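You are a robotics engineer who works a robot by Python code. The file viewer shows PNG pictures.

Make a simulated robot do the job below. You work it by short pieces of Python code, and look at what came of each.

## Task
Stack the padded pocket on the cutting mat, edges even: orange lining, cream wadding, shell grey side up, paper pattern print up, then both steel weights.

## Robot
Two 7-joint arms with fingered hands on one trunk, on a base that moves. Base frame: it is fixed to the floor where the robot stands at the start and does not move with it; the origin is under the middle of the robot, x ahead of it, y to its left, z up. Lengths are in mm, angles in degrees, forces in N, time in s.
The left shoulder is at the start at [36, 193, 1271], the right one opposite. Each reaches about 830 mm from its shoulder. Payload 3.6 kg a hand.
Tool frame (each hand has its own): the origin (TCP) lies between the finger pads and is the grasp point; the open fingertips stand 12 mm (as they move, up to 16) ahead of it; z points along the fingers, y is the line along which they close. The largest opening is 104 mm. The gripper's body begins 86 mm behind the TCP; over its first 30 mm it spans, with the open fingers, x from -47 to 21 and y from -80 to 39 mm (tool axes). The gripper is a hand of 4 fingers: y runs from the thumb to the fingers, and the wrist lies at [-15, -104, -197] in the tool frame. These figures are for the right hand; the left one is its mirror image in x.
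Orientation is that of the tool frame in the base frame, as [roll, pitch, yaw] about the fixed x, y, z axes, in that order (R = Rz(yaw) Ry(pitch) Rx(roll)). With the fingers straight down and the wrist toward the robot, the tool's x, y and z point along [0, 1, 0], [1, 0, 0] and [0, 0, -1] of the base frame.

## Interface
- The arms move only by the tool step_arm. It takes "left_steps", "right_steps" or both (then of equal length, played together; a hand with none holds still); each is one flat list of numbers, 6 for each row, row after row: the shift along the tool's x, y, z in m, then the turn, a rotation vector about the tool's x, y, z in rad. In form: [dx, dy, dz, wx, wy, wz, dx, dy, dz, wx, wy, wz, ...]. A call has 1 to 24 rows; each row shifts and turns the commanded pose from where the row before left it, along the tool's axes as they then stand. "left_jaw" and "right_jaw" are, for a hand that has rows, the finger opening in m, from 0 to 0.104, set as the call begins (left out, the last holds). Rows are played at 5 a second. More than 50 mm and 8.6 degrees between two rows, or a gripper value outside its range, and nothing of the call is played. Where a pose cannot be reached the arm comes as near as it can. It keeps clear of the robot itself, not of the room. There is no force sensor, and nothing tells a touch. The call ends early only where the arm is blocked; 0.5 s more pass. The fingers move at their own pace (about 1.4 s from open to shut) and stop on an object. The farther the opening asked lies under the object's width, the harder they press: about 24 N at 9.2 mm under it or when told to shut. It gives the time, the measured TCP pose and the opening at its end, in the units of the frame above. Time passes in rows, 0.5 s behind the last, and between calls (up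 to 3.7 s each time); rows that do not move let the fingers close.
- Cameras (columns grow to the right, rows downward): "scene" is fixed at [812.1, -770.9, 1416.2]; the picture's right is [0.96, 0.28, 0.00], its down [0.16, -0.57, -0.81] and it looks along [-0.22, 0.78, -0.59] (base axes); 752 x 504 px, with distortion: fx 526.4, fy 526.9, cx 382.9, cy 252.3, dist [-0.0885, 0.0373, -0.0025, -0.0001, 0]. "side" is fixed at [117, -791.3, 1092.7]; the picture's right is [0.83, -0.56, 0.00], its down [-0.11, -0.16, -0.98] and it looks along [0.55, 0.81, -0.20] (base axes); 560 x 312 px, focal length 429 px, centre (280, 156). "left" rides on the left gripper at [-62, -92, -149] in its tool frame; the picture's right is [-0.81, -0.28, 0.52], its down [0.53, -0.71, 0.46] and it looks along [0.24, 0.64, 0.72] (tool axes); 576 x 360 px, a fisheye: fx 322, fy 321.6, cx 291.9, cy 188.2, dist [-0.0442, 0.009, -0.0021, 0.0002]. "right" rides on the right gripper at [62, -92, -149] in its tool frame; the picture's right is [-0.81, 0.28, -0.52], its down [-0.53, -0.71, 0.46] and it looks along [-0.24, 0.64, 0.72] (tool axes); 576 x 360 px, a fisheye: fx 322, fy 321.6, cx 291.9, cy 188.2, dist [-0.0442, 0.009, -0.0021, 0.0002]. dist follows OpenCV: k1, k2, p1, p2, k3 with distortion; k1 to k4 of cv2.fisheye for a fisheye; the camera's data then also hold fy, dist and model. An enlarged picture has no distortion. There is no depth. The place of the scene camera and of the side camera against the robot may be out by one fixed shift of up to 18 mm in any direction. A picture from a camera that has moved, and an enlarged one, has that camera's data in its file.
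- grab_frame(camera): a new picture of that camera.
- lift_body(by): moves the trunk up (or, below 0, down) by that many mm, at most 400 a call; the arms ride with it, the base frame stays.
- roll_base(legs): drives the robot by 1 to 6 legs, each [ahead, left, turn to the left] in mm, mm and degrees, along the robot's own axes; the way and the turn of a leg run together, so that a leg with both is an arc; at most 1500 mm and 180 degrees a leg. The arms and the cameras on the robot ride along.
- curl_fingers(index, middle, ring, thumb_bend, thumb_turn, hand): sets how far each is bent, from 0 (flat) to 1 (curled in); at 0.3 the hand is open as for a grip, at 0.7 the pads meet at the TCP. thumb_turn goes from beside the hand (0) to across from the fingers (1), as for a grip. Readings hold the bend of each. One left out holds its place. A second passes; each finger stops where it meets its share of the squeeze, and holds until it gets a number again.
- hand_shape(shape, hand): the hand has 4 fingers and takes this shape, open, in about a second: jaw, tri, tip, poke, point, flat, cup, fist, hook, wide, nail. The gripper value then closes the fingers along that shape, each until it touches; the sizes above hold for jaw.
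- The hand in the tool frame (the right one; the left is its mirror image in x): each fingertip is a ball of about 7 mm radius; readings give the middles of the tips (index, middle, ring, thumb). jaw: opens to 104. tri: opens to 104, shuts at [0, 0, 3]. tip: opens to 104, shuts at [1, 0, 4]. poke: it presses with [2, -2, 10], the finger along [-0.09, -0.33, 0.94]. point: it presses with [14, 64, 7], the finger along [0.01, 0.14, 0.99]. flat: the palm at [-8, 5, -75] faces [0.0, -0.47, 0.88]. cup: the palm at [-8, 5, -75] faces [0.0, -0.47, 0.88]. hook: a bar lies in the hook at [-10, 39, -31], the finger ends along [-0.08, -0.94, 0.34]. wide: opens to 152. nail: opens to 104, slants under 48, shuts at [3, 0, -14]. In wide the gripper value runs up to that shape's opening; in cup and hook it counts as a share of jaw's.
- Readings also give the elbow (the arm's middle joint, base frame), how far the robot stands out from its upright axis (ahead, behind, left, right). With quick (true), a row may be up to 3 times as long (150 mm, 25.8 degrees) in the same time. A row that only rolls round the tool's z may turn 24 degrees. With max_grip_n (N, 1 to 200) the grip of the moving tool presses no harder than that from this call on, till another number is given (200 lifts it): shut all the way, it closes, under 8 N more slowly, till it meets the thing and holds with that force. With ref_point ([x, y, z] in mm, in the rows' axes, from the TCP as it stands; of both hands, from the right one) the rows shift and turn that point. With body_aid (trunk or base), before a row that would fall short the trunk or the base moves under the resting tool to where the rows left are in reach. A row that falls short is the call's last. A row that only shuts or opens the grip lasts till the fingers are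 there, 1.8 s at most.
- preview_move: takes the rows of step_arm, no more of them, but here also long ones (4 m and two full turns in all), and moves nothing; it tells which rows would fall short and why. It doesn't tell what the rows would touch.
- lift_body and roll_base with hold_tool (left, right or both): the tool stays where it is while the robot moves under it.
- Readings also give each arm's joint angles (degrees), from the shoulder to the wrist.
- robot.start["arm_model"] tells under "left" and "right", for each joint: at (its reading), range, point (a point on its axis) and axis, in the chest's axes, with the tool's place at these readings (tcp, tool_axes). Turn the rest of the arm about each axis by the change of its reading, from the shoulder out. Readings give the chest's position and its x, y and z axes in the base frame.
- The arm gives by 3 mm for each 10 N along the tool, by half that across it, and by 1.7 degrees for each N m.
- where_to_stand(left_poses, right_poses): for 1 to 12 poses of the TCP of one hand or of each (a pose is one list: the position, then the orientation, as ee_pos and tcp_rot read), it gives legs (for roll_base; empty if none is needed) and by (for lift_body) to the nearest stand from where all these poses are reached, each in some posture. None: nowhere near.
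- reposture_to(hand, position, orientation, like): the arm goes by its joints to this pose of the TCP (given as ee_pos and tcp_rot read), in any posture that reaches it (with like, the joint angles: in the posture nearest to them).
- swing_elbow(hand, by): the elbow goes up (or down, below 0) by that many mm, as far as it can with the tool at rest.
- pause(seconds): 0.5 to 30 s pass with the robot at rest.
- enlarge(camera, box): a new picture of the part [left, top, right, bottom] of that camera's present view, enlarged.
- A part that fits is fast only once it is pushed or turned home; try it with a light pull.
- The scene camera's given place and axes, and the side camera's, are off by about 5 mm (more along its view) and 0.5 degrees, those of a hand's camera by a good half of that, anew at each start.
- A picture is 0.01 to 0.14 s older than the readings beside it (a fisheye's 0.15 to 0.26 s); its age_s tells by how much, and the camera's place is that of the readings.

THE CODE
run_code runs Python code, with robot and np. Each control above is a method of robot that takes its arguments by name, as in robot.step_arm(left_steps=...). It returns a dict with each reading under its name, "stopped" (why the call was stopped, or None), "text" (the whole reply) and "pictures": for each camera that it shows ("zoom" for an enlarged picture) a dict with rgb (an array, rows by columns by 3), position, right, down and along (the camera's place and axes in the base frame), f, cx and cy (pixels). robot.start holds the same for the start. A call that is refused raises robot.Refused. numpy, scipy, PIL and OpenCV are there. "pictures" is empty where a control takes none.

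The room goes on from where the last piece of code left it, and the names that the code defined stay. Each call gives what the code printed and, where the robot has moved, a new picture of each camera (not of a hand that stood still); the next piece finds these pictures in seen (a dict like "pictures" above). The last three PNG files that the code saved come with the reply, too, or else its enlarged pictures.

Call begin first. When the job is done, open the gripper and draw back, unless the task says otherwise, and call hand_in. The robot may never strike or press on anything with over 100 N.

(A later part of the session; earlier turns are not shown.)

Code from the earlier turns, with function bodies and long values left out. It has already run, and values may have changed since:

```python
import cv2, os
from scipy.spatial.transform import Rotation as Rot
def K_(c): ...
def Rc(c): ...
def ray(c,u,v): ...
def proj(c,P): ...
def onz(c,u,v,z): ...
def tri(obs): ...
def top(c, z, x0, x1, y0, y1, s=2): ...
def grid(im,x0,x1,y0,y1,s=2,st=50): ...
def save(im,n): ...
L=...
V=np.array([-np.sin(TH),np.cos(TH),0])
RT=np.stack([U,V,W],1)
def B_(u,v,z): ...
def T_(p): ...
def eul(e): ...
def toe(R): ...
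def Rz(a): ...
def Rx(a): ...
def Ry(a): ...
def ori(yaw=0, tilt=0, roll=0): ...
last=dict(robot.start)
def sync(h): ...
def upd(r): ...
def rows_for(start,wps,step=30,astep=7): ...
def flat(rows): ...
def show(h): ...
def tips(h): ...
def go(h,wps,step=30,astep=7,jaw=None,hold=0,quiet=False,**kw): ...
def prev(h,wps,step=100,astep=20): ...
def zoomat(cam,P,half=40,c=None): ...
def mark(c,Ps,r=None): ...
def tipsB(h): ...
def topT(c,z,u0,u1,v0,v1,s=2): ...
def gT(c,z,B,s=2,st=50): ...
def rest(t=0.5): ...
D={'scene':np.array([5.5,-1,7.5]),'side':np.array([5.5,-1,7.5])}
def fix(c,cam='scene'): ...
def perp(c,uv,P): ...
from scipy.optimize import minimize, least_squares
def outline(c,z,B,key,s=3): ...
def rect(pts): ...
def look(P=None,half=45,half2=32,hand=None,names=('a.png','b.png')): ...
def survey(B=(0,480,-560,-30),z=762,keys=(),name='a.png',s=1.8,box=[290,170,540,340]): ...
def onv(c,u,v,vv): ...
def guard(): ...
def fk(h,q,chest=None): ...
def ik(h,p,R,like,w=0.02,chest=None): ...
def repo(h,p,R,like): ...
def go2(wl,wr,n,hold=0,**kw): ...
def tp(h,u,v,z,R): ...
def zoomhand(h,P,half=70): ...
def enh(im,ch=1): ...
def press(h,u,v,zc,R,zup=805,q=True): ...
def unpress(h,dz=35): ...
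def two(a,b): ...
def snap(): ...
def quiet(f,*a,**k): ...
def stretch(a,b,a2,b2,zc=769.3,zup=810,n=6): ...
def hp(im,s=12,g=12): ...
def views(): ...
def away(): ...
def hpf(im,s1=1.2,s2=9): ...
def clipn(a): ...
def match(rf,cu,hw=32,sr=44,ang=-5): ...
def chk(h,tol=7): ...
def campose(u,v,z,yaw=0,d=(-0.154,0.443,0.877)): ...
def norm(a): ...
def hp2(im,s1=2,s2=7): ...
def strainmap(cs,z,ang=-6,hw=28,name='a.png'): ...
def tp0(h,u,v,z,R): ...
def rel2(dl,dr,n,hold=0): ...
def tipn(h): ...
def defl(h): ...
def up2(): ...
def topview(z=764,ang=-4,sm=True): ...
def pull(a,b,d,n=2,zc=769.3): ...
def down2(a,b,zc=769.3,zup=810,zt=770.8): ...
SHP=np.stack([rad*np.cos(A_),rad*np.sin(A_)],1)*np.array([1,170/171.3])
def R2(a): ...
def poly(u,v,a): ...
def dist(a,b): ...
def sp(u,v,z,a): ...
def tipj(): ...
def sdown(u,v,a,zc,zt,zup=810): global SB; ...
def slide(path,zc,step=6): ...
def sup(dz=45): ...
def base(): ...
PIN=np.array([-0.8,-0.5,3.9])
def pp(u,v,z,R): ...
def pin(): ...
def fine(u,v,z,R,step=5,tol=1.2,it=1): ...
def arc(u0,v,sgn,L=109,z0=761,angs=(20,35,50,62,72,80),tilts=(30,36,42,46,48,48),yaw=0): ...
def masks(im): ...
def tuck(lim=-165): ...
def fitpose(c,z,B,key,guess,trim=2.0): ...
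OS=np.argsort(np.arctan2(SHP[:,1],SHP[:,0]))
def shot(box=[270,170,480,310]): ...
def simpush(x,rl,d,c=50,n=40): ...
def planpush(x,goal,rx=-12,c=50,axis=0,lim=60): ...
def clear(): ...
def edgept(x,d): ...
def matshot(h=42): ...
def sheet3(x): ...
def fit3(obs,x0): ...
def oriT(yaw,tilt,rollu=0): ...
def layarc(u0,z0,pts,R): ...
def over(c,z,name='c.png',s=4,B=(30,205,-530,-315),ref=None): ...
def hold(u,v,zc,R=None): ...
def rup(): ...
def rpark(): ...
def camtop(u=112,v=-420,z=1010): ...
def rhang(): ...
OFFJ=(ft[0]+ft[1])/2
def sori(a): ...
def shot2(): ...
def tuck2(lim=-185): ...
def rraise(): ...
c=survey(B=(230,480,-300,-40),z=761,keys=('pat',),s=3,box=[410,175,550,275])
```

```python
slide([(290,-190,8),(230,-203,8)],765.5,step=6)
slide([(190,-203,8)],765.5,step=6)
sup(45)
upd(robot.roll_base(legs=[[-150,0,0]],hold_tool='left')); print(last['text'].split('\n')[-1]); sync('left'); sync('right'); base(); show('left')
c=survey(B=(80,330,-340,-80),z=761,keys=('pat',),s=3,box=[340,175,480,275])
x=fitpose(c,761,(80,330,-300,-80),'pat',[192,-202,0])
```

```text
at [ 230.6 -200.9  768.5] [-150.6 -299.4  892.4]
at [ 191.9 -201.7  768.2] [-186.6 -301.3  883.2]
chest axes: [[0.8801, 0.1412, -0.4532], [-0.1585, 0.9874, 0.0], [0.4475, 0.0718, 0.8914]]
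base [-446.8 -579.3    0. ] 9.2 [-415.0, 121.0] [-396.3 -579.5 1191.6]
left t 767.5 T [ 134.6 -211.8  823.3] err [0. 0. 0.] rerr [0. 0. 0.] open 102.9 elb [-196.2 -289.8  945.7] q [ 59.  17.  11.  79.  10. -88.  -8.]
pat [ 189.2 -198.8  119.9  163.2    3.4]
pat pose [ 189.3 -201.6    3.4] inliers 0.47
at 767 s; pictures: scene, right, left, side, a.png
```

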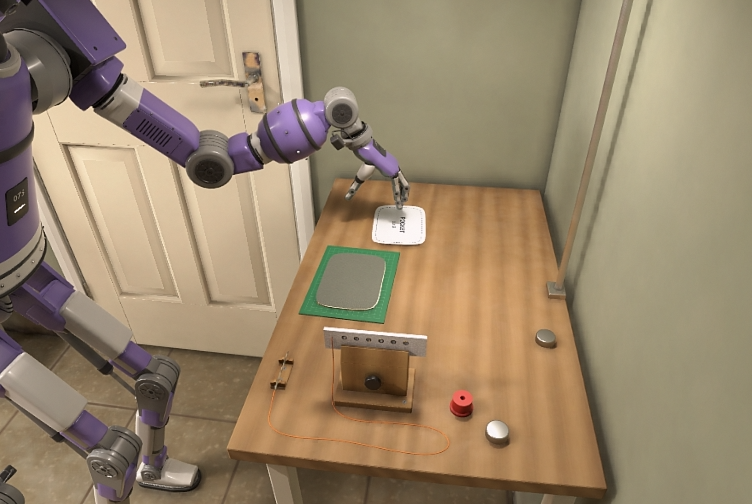

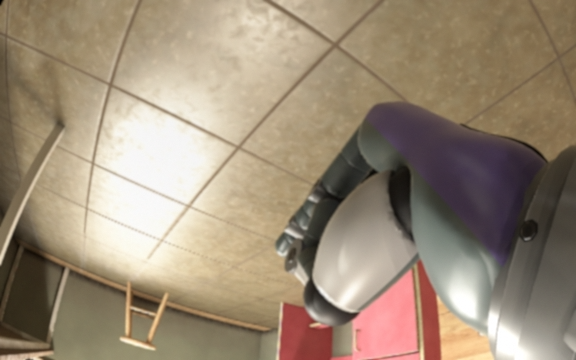

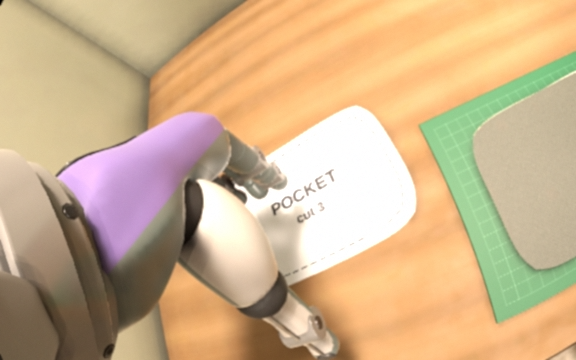

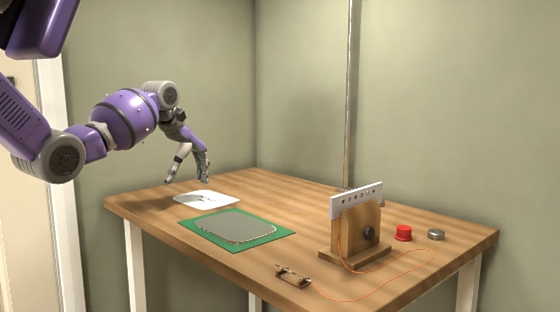

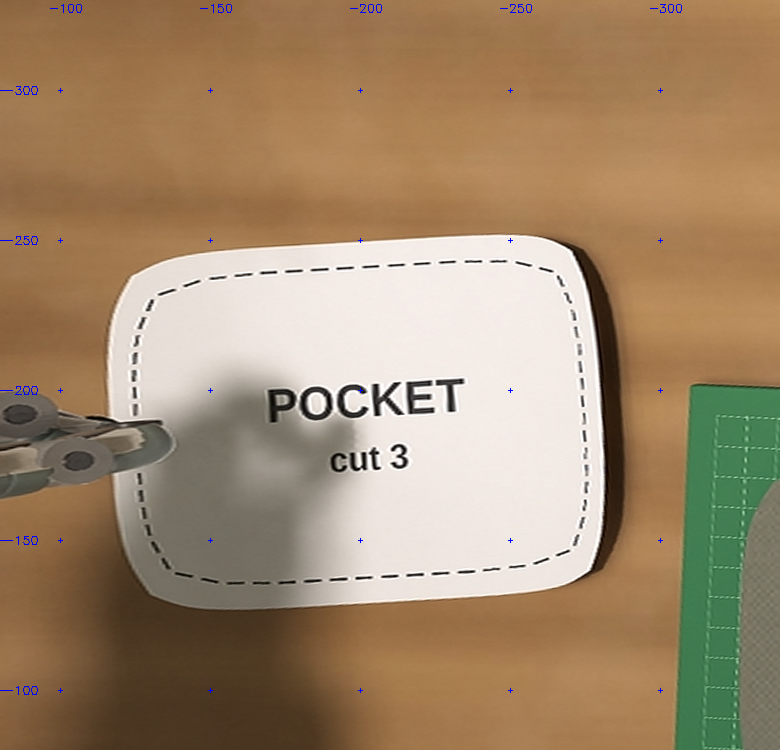

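```python
sdown(188,-204,8,765.5,768.3,zup=800)
slide([(140,-204,6),(100,-204,4)],765.5,step=6)
c=survey(B=(-10,230,-340,-80),z=761,keys=('pat',),s=3,box=[320,175,460,275])
x=fitpose(c,761,(10,230,-300,-80),'pat',[102,-202,0]); show('left')
```

```text
down [ 188.7 -203.   766.9] [ 1.1 -0.1 -1.2] [766.4 766.6 770.8 788.8]
at [ 101.6 -204.5  767.5] [-286.2 -287.1  902.1]
pat [ 102.1 -198.2  119.7  163.1   -0.9]
pat pose [ 101.9 -200.9   -0.8] inliers 0.45
left t 774.9 T [  44.1 -210.9  781. ] err [ 0.3 -0.5  2.6] rerr [-0.6  0.2  0. ] open 102.3 elb [-286.2 -287.1  902.1] q [ 39.  17.  17.  98.  16. -87. -12.]
at 775 s; pictures: scene, left, side, a.png
```

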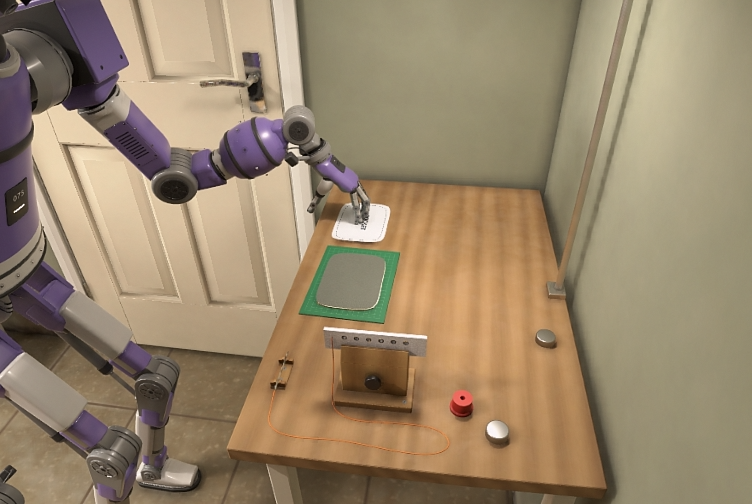

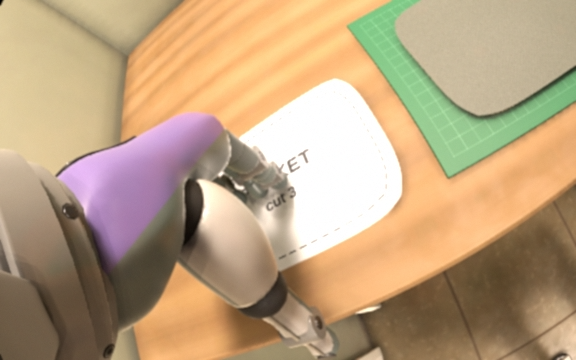

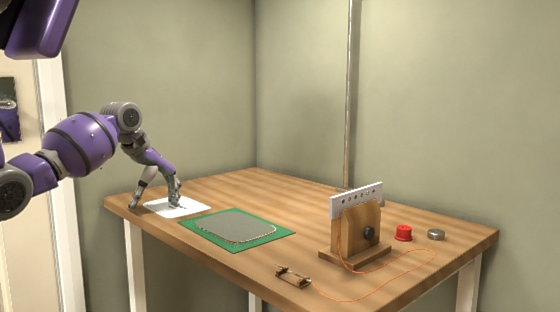

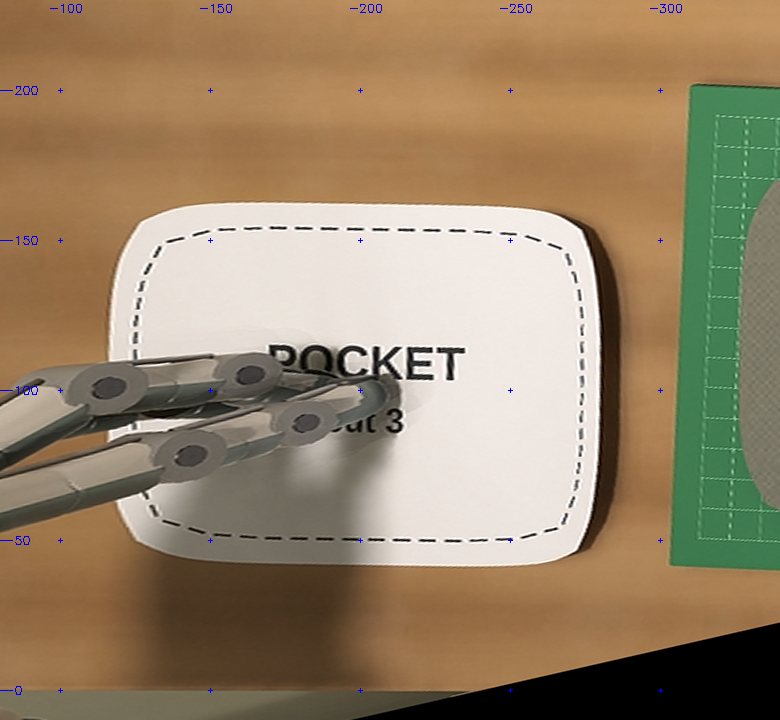

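```python
slide([(60,-204,4),(28,-204,4)],765.5,step=5)
sup(50); guard(); show('left')
go('left',[(B_(-80,-245,835),ori(0,20))],step=12,astep=5); chk('left'); guard()
c=survey(B=(-60,140,-340,-80),z=761,keys=('pat',),s=3,box=[290,175,430,275])
x=fitpose(c,761,(-60,140,-300,-80),'pat',[30,-202,0])
zb=fix(zoomat('side',B_(20,-202,761)-D['side'],45),'side'); save(cv2.resize(zb['rgb'],None,fx=1.4,fy=1.4),'b.png')
```

```text
at [  27.9 -202.2  768.7] [-351.7 -292.6  883.1]
left t 780.8 T [ -29.8 -209.1  831.2] err [-1.5  1.3  2.8] rerr [ 0.2  0.2 -0. ] open 102.9 elb [-331.4 -274.9  893.5] q [  31.   19.   24.  117.   22. -101.  -10.]
left t 782.6 T [ -78.7 -244.3  836.7] err [1.3 0.7 1.7] rerr [-0.2  0.3  0.2] open 102.9 elb [-515.3 -305.3  914.8] q [ -5.  13.  32. 135.  41. -54. -15.]
pat [  28.  -198.6  119.9  162.9    0.8]
pat pose [  28.  -201.5    0.7] inliers 0.8
at 783 s; pictures: scene, left, side, a.png, b.png
```

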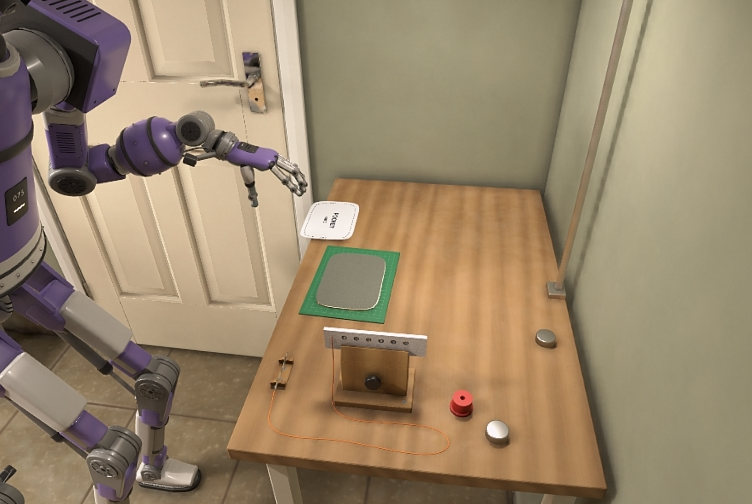

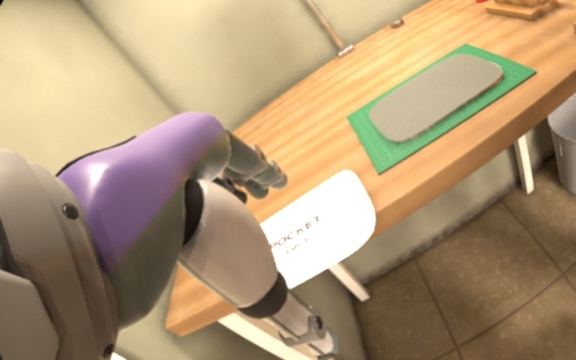

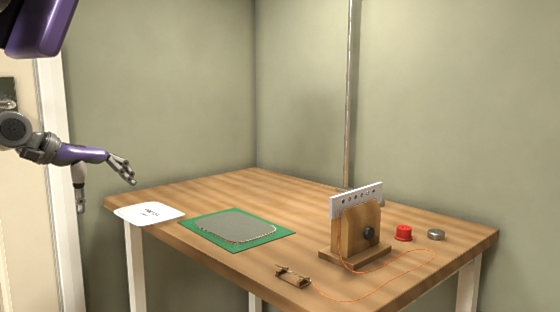

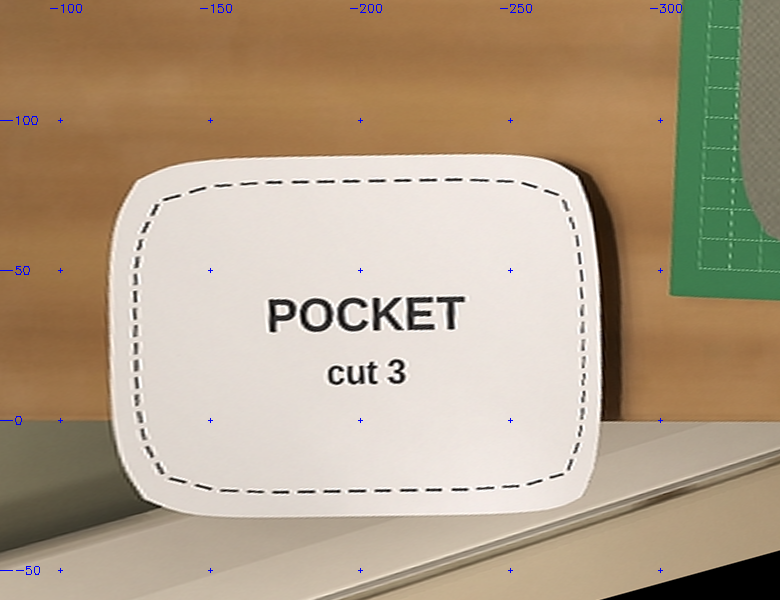

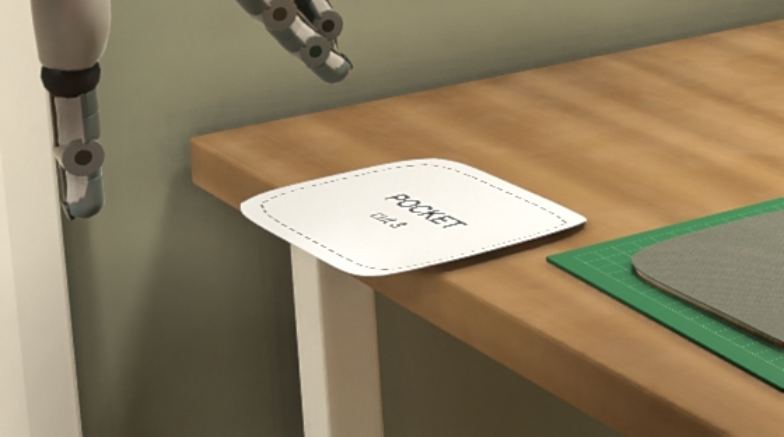

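```python
xp=x.copy(); RP=ori(xp[2],72)
upd(robot.hand_shape(shape='tip',hand='left'))
go('left',[],jaw=30,hold=3,max_grip_n=3)
prev('left',[pp(*edgept(xp,110),772,RP),pp(*edgept(xp,45),761,RP)])
```

```text
left t 785.8 T [ -78.6 -244.   836.4] err [1.4 1.  1.4] rerr [-0.1  0.4  0.1] open 31.8 elb [-515.2 -302.5  914.8] q [ -5.  13.  32. 135.  41. -54. -15.]
every row is in reach
left fingertips at the last pose, as now bent (base frame): [[372.0, 194.0, 784.0], [314.0, 193.0, 775.0], [303.0, 207.0, 775.0], [358.0, 192.0, 741.0]]
at 786 s; pictures: scene, left, side
```

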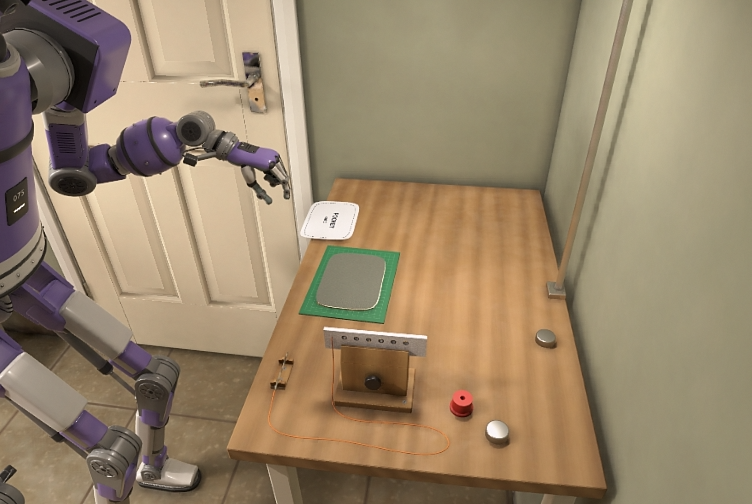

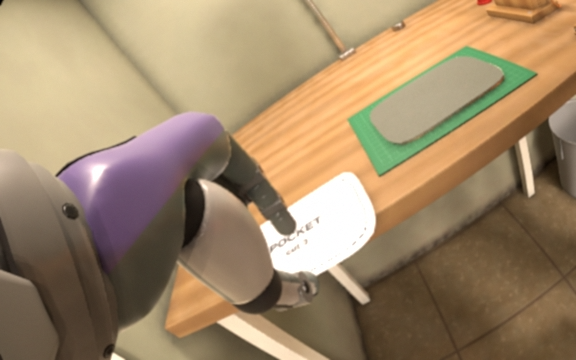

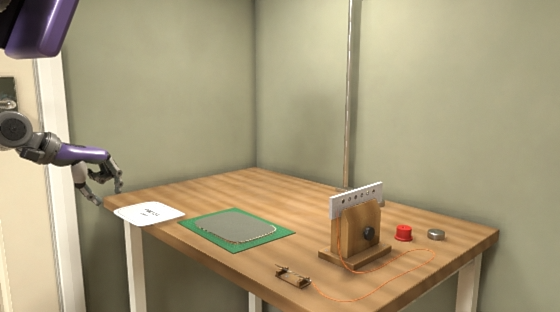

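```python
go('left',[pp(*edgept(xp,110),772,RP)],step=12,astep=5); chk('left'); guard()
fine(*edgept(xp,85),761,RP); guard()
print(tips('left'))
look(B_(-30,-202,761),70,45)
```

```text
left t 788.4 T [ -86.7 -202.4  774.8] err [-1.1 -0.3  1.1] rerr [-0.3 -0.1  0. ] open 32.5 elb [-486.4 -193.2  962.1] q [ -6.  39. -11.  81.  42.  66.  -4.]
pin [ -54.9 -203.1  761.4] open 32.5 elb [-464.4 -200.5  944.3] q [  0.  38. -13.  76.  41.  64.  -2.]
[[ -47.1 -202.2  782.6]
 [-105.3 -193.3  773.2]
 [-114.3 -177.9  773.3]
 [ -62.1 -202.4  739.9]]
at 791 s; pictures: scene, left, side, a.png, b.png
```

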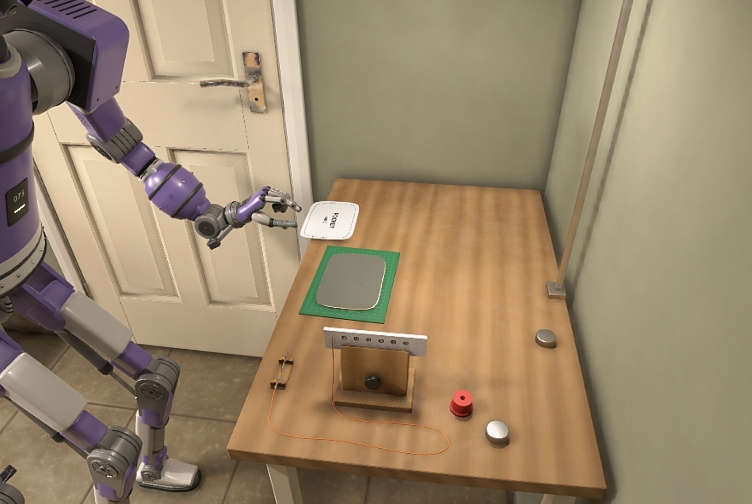

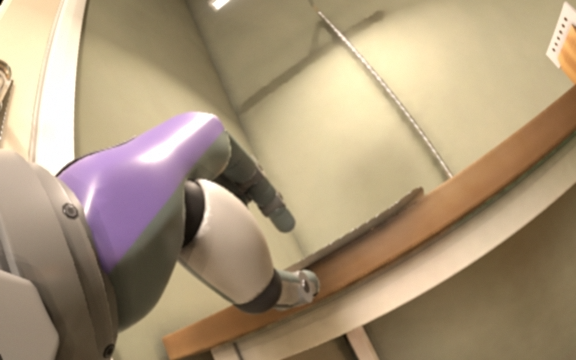

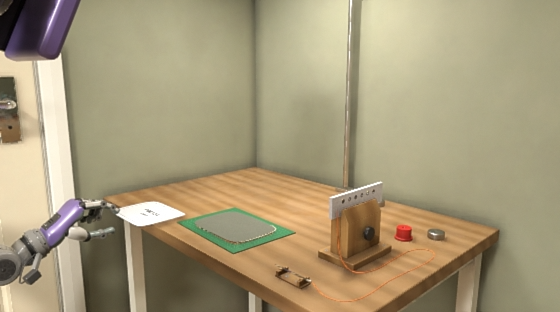

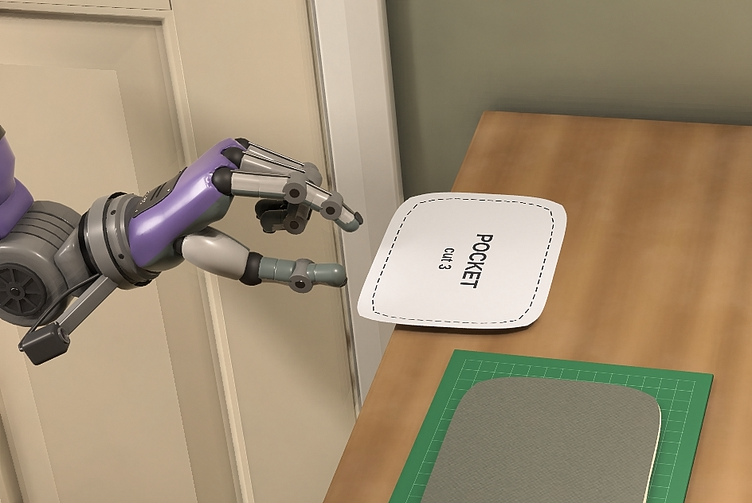

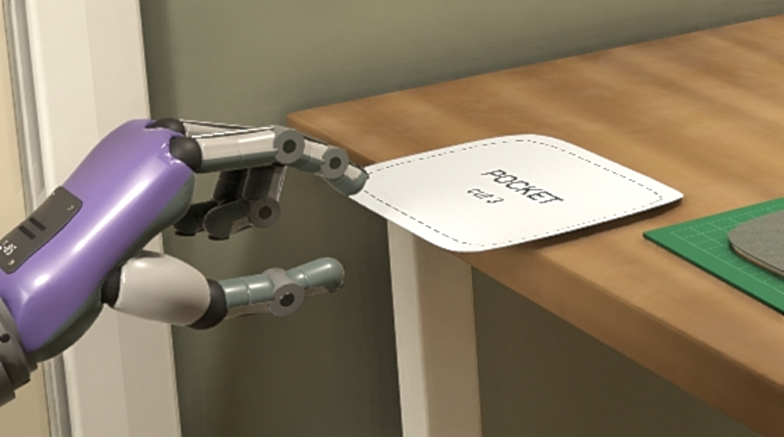

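```python
fine(*edgept(xp,46),761,RP); guard()
go('left',[],jaw=9,hold=5,max_grip_n=3,quiet=True); print(pin(),last['left_opening'],tips('left'))
fine(*edgept(xp,46),769,RP,step=2,it=0)
go('left',[],jaw=0,hold=9,max_grip_n=3,quiet=True); print(pin(),last['left_opening'],tips('left'))
look(B_(10,-202,765),75,50)
```

```text
pin [ -17.  -201.8  761.5] open 32.5 elb [-439.4 -205.6  933.7] q [  7.  37. -14.  73.  40.  61.  -1.]
[ -17.2 -201.8  761.7] 11.0 [[ -13.  -201.9  773.4]
 [ -67.  -192.4  774.2]
 [ -75.8 -176.4  773.6]
 [ -21.8 -202.1  750.1]]
pin [ -16.6 -202.4  768.6] open 11.0 elb [-439.8 -197.8  942.5] q [  6.  38. -15.  75.  42.  61.  -3.]
[ -16.8 -202.4  768.3] 0.0 [[ -13.3 -202.6  773.7]
 [ -71.8 -193.2  783.3]
 [ -81.3 -177.4  782.9]
 [ -19.  -201.5  761.8]]
at 798 s; pictures: scene, left, side, a.png, b.png
```

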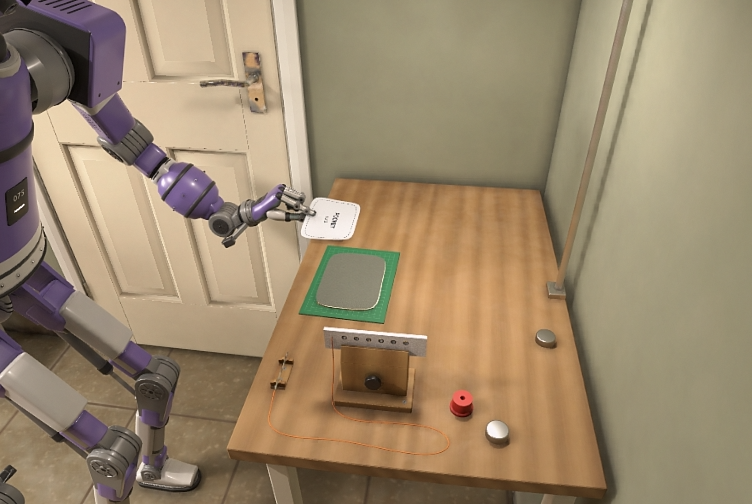

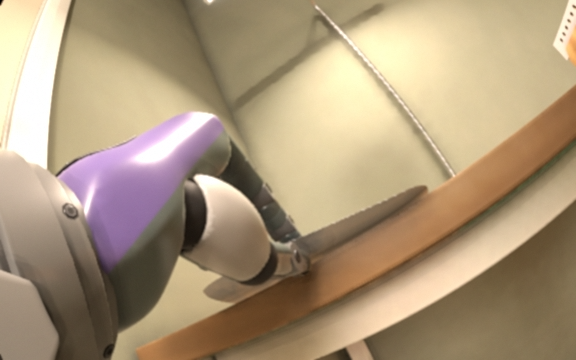

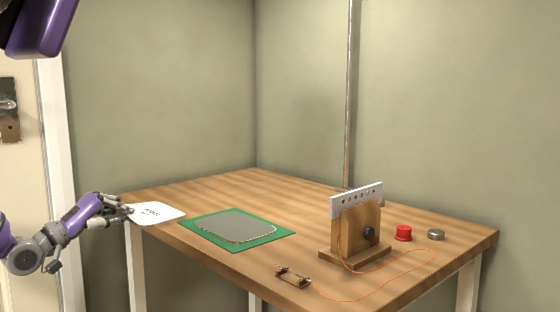

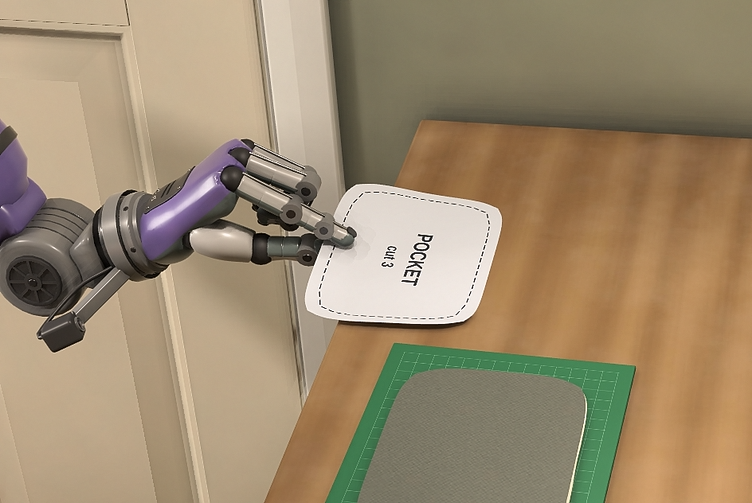

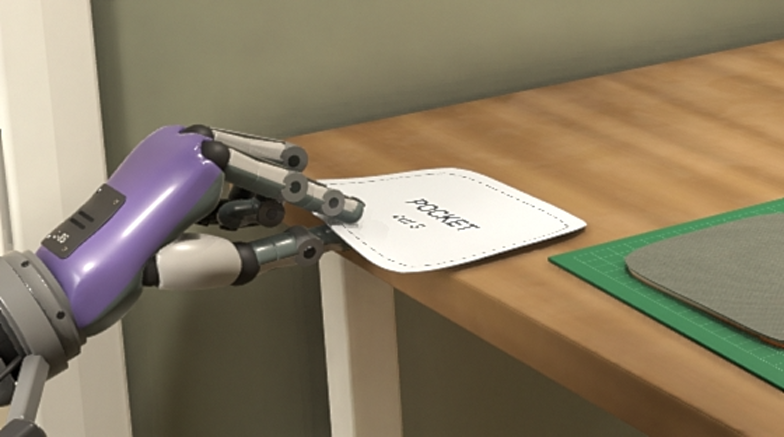

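```python
go('left',[pp(-17,-202,795,RP)],step=4,quiet=True); chk('left'); guard()
go('left',[pp(-12,-212,830,RP)],step=6,quiet=True); chk('left'); guard()
go('left',[pp(0,-235,880,RP)],step=8,hold=3); chk('left'); guard()
print(pin()); look(B_(40,-235,840),110,80)
```

```text
left t 803.8 T [  -1.9 -235.2  880.6] err [ 1.6 -1.  -1.1] rerr [ 0.   0.1 -0. ] open 0.0 elb [-481.5 -189.   964.6] q [ -5.  40.  -1. 106.  52.  41. -18.]
[   1.6 -236.   878.9]
at 804 s; pictures: scene, left, side, a.png, b.png
```

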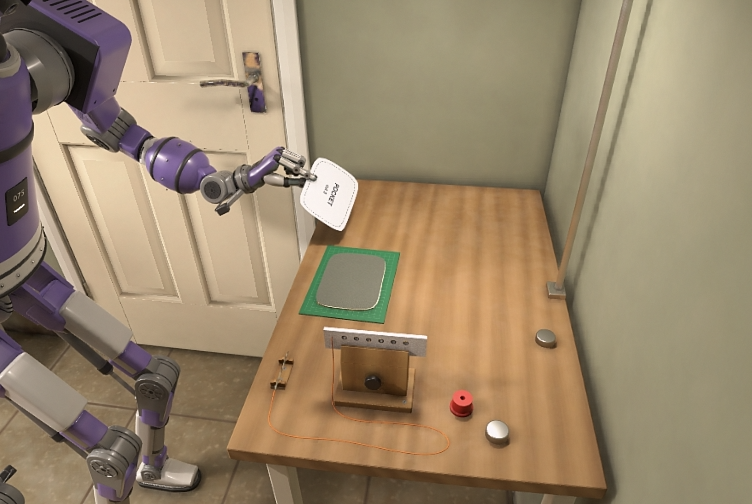

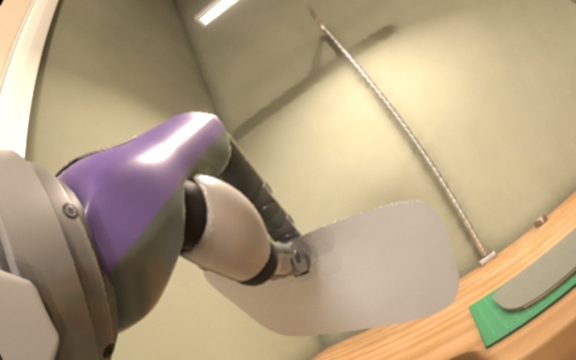

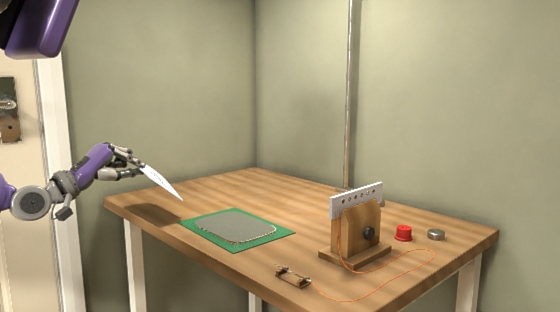

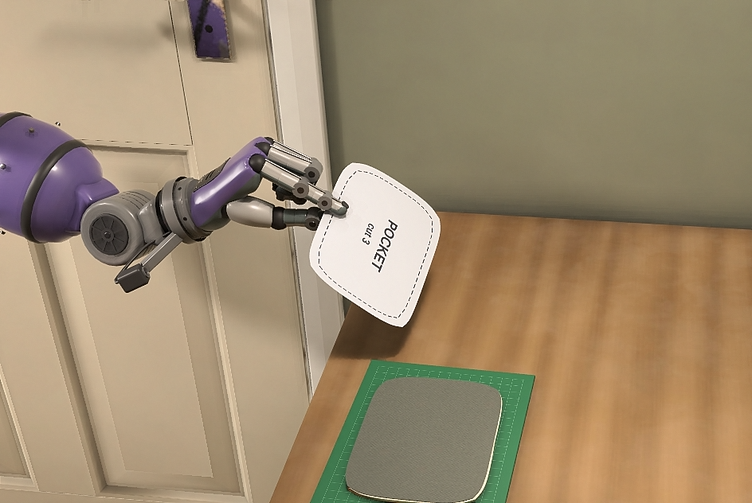

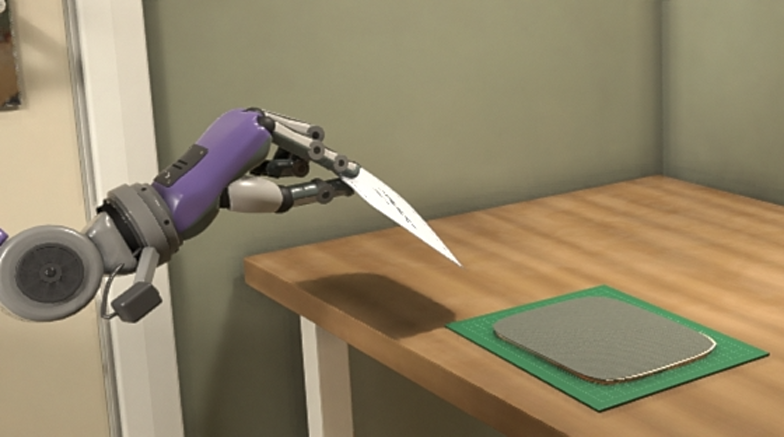

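```python
print(SHP.shape, SHP[:,0].min(),SHP[:,0].max(),SHP[:,1].min(),SHP[:,1].max())
RP=ori(0,68)
go('left',[pp(40,-330,890,RP)],step=12); chk('left'); guard()
go('left',[pp(80,-421,880,RP)],step=12,hold=3); chk('left'); guard()
print(pin()); za,zb=look(B_(110,-421,825),120,85)
```

```text
(180, 2) -59.83356545915975 59.83356545915975 -84.52046089896716 84.52046089896716
left t 806.2 T [  39.3 -330.9  892.7] err [ 2.7 -1.7  0.8] rerr [-0.1  0.1  0.2] open 0.0 elb [-464.3 -260.3  910.5] q [  4.  24.  -4. 114.  56.  22. -37.]
left t 808.8 T [  78.1 -420.2  881.1] err [ 1.6  0.  -0.8] rerr [-0.1 -0.   0.2] open 0.0 elb [-426.3 -336.4  875.1] q [ 13.  10. -12. 108.  54.  19. -49.]
[  81.6 -421.   879.2]
at 809 s; pictures: scene, left, side, a.png, b.png
```

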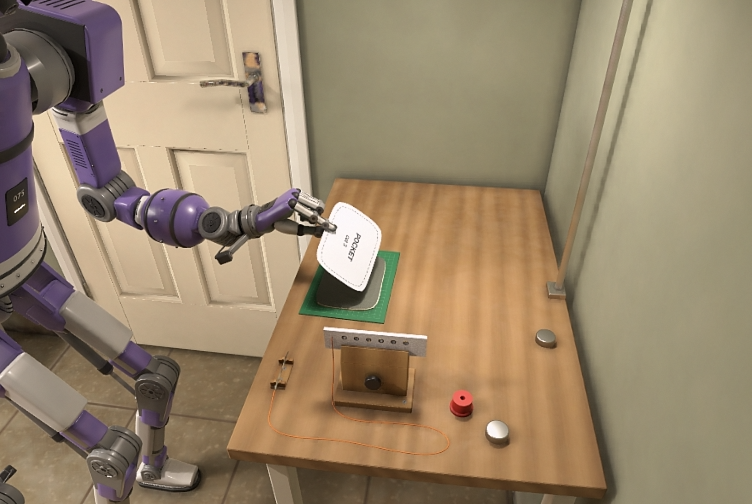

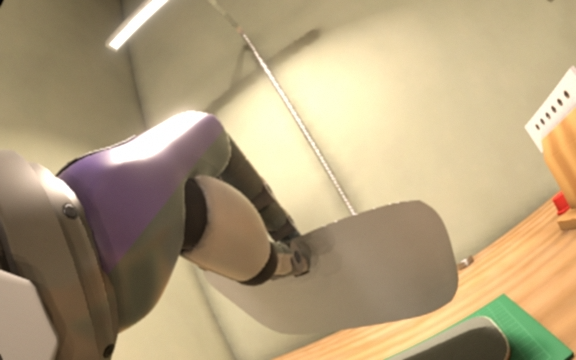

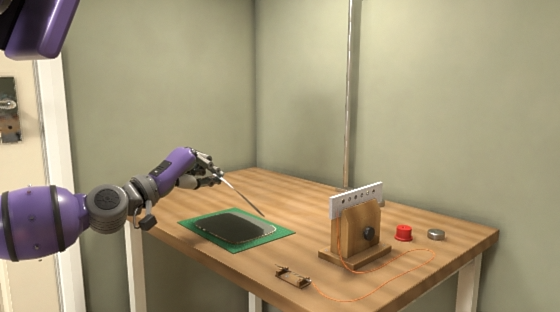

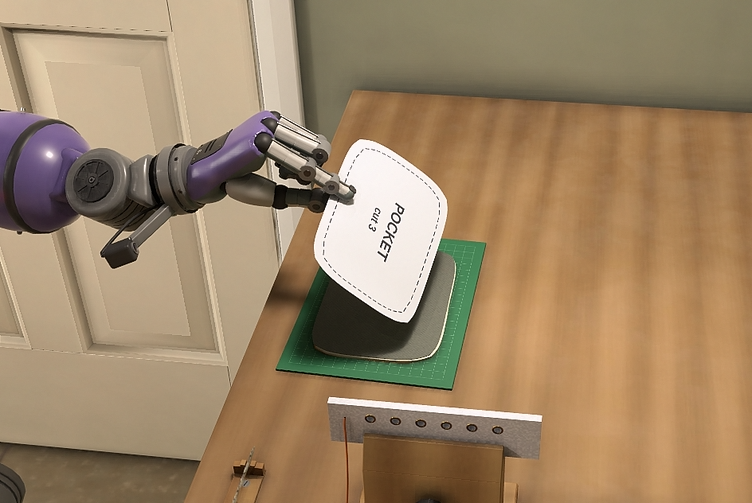

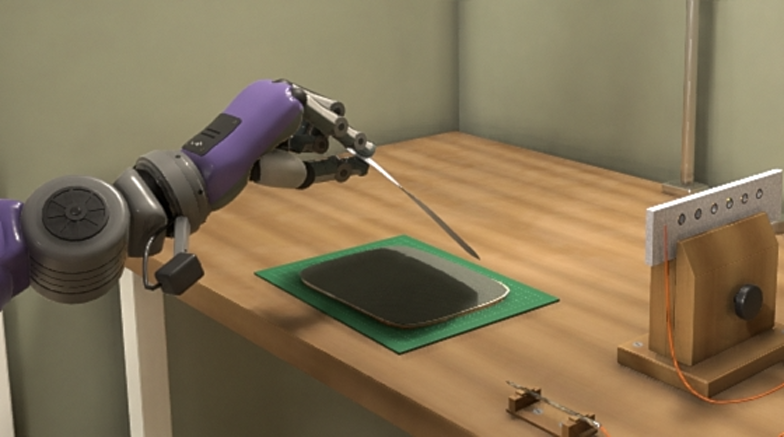

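```python
def white(c,seedP,thr=175):
    im=c['rgb']; hsv=cv2.cvtColor(im,cv2.COLOR_RGB2HSV).astype(int)
    m=((hsv[...,1]<42)&(hsv[...,2]>thr)).astype(np.uint8)
    m=cv2.morphologyEx(m,cv2.MORPH_OPEN,np.ones((3,3),np.uint8))
    cs,_=cv2.findContours(m,cv2.RETR_EXTERNAL,cv2.CHAIN_APPROX_NONE)
    s=proj(c,seedP); k=max(cs,key=lambda k:cv2.pointPolygonTest(k,(float(s[0]),float(s[1])),True))[:,0].astype(float)
    return k
from scipy.interpolate import interp1d
_S=SHP[OS]; _S=np.vstack([_S,_S[:1]]); _t=np.linspace(0,len(_S)-1,900); SD=interp1d(np.arange(len(_S)),_S,axis=0)(_t)
def pap3(x,Q=None):
    Q=SD if Q is None else np.atleast_2d(np.array(Q,float))
    Rm=Rot.from_euler('xyz',x[3:6],degrees=True).as_matrix()
    h=x[6]*((Q[:,0]+46)/100)**2+x[7]*np.clip((-Q[:,1]-45)/40,0,None)**2
    P=np.c_[Q,h]@Rm.T+x[:3]
    return P
def toB(P): return np.array([B_(*p) for p in np.atleast_2d(P)])
O_=B_(0,0,0)
from scipy.spatial import cKDTree
def fitpap(c,x0,pinT=None,name='c.png'):
    k=white(c,B_(*x0[:3]))[::2]
    def f(x):
        uv=proj(c,pap3(x)@RT.T+O_); t=cKDTree(uv); d,i=t.query(k)
        tg=uv[(i+2)%len(uv)]-uv[i-2]; tg/=np.linalg.norm(tg,axis=1)[:,None]+1e-9
        e=(k-uv[i]); e=e[:,0]*tg[:,1]-e[:,1]*tg[:,0]
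        sc=np.linalg.norm(B_(*x[:3])-c['position'])/c['f']
        r=[e*sc,[x[6]*0.05,(x[7]-5)*0.1]]
        if pinT is not None:
            Rm=Rot.from_euler('xyz',x[3:6],degrees=True).as_matrix(); r.append([2*((pinT-x[:3])@Rm[:,2])]*6)
        return np.concatenate(r)
    x=np.array(x0,float)
    for fs in (3,0.6): x=least_squares(f,x,loss='cauchy',f_scale=fs).x
    e=f(x); print('x',x,'inl',np.mean(np.abs(e)<1).round(2))
    Rm=Rot.from_euler('xyz',x[3:6],degrees=True).as_matrix()
    if pinT is not None: print('pinch in sheet',Rm.T@(pinT-x[:3]))
    print('far edge',pap3(x,[[59,55],[60,0],[59,-55]]),'\nnear',pap3(x,[[-59,55],[-59,-55]]))
    im=c['rgb'].copy()
    for p in proj(c,pap3(x)[::12]@RT.T+O_): cv2.circle(im,(int(round(p[0])),int(round(p[1]))),1,(255,0,0),-1)
    save(im,name); return x
c=fix(zoomat('scene',B_(115,-421,845)-D['scene'],58))
x3=fitpap(c,[115,-421,848,0,40,0,0,5],pin())
```

```text
x [ 113.7 -416.8  846.2   23.2   45.     8.9    5.2    7.9] inl 0.74
pinch in sheet [-46.2   0.9  -0. ]
far edge [[ 166.2 -359.6  823.5]
 [ 159.7 -411.8  807.6]
 [ 152.  -464.4  793.2]] 
near [[  79.9 -370.9  903.3]
 [  65.7 -475.7  873. ]]
at 809 s; pictures: c.png
```

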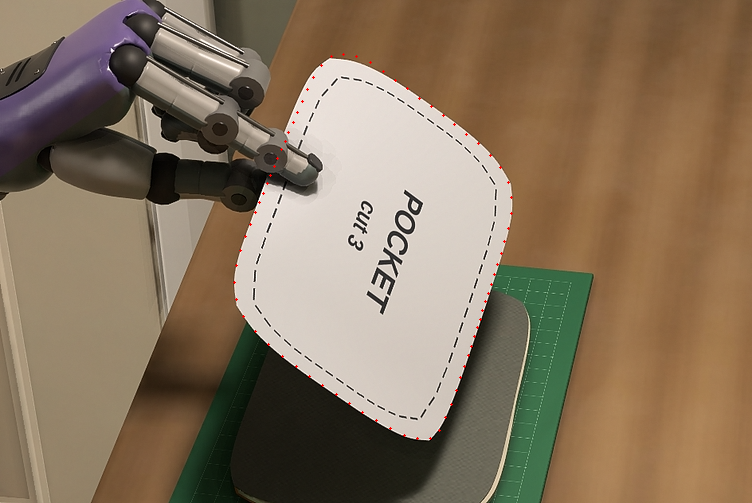

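```python
Rm=Rot.from_euler('xyz',x3[3:6],degrees=True).as_matrix()
yt=RP.T@(RT@Rm[:,1]); print('paper y in tool',yt, 'v in tool',RP.T@V)
def Rr(yaw,tilt,rho): return ori(yaw,tilt)@Rot.from_euler('z',rho,degrees=True).as_matrix()
for rho in (-17,17): print(rho, RT.T@Rr(-0.8,68,rho)@yt)
rho=min((-17,17),key=lambda r:abs((RT.T@Rr(-0.8,68,r)@yt)[2]))
RQ=Rr(-0.8,68,rho)
go('left',[pp(95,-421,868,RQ)],step=5,astep=3,hold=4); chk('left'); guard()
print(pin(),tips('left'))
c=fix(zoomat('scene',B_(125,-421,835)-D['scene'],58))
x3=fitpap(c,[128,-421,836,0,42,0,5,7],pin())
zb=fix(zoomat('side',B_(100,-421,815)-D['side'],70),'side'); save(cv2.resize(zb['rgb'],None,fx=1.4,fy=1.4),'b.png')
```

```text
paper y in tool [1.  0.3 0. ] v in tool [ 1. -0. -0.]
-17 [0. 1. 0.]
17 [0.2 0.8 0.5]
left t 811.0 T [  93.  -420.4  868.9] err [ 1.5 -0.3 -0.8] rerr [-0.1 -0.3  0.4] open 0.0 elb [-413.5 -376.1  871.7] q [ 16.   3. -11. 102.  58.  24. -44.]
[  96.5 -421.4  867.2] [[ 100.3 -419.8  872.2]
 [  41.9 -411.7  883.3]
 [  31.2 -397.2  879.4]
 [  93.9 -422.4  860.8]]
x [ 128.7 -420.7  832.6    1.3   47.1   -1.4    4.7    7.2] inl 0.72
pinch in sheet [-47.2  -1.5  -0. ]
far edge [[ 174.9 -367.   793.7]
 [ 173.3 -421.9  792.2]
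 [ 170.6 -476.9  792.4]] 
near [[  90.9 -364.7  876.7]
 [  86.7 -474.6  875.4]]
at 811 s; pictures: scene, left, side, c.png, b.png
```

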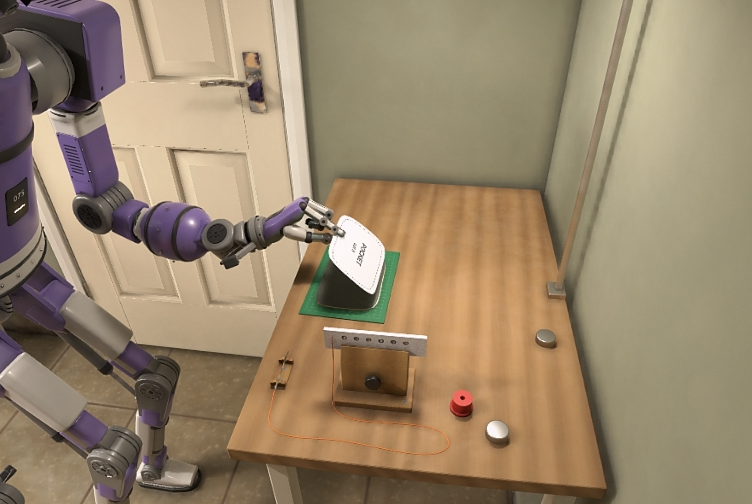

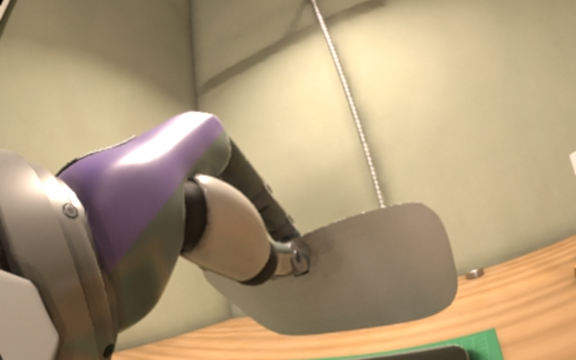

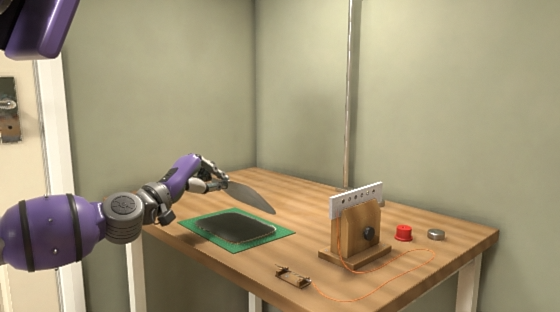

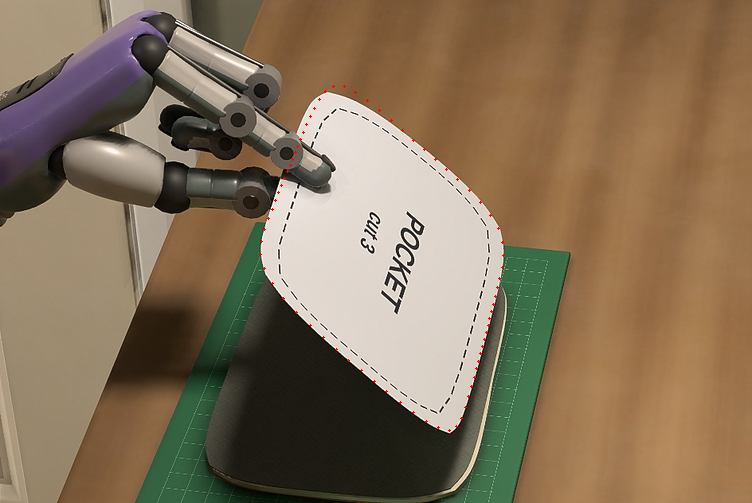

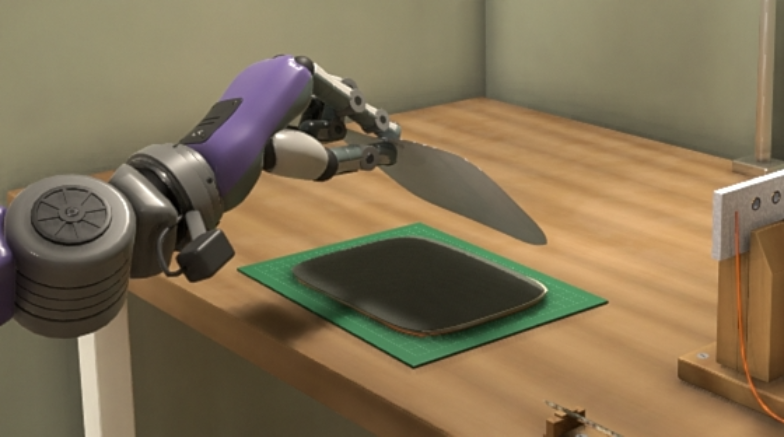

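```python
def arcp(a,t,u0=176.3,v=-422,z0=770,Lp=106,yaw=0.2): 
    return pp(u0-Lp*np.cos(np.radians(a))-1.2,v,z0+Lp*np.sin(np.radians(a))+0.8,Rr(yaw,t,-17))
go('left',[arcp(44.5,68)],step=3,hold=1,quiet=True); chk('left')
go('left',[arcp(41,68),arcp(37,68),arcp(33,68)],step=2.5,hold=2); chk('left'); print(pin())
c=fix(zoomat('scene',B_(120,-421,800)-D['scene'],55))
x3=fitpap(c,[126,-421,803,0,32,0,5,7],pin())
zb=fix(zoomat('side',B_(100,-421,795)-D['side'],55),'side'); save(cv2.resize(zb['rgb'],None,fx=1.4,fy=1.4),'b.png')
```

```text
left t 815.3 T [  84.6 -422.4  829.6] err [ 1.9 -1.3 -0.6] rerr [-0.1 -0.3  0.5] open 0.0 elb [-408.1 -361.6  871. ] q [ 16.   6. -15.  95.  54.  33. -37.]
[  88.1 -423.3  827.9]
x [ 124.2 -424.8  797.8   -0.5   39.9   -0.6    8.1    8.9] inl 0.72
pinch in sheet [-47.    1.1   0. ]
far edge [[ 175.4 -370.2  766.4]
 [ 176.  -425.2  766.2]
 [ 175.2 -480.2  767.5]] 
near [[  79.2 -369.3  835.3]
 [  79.1 -479.3  836.5]]
at 815 s; pictures: scene, left, side, c.png, b.png
```

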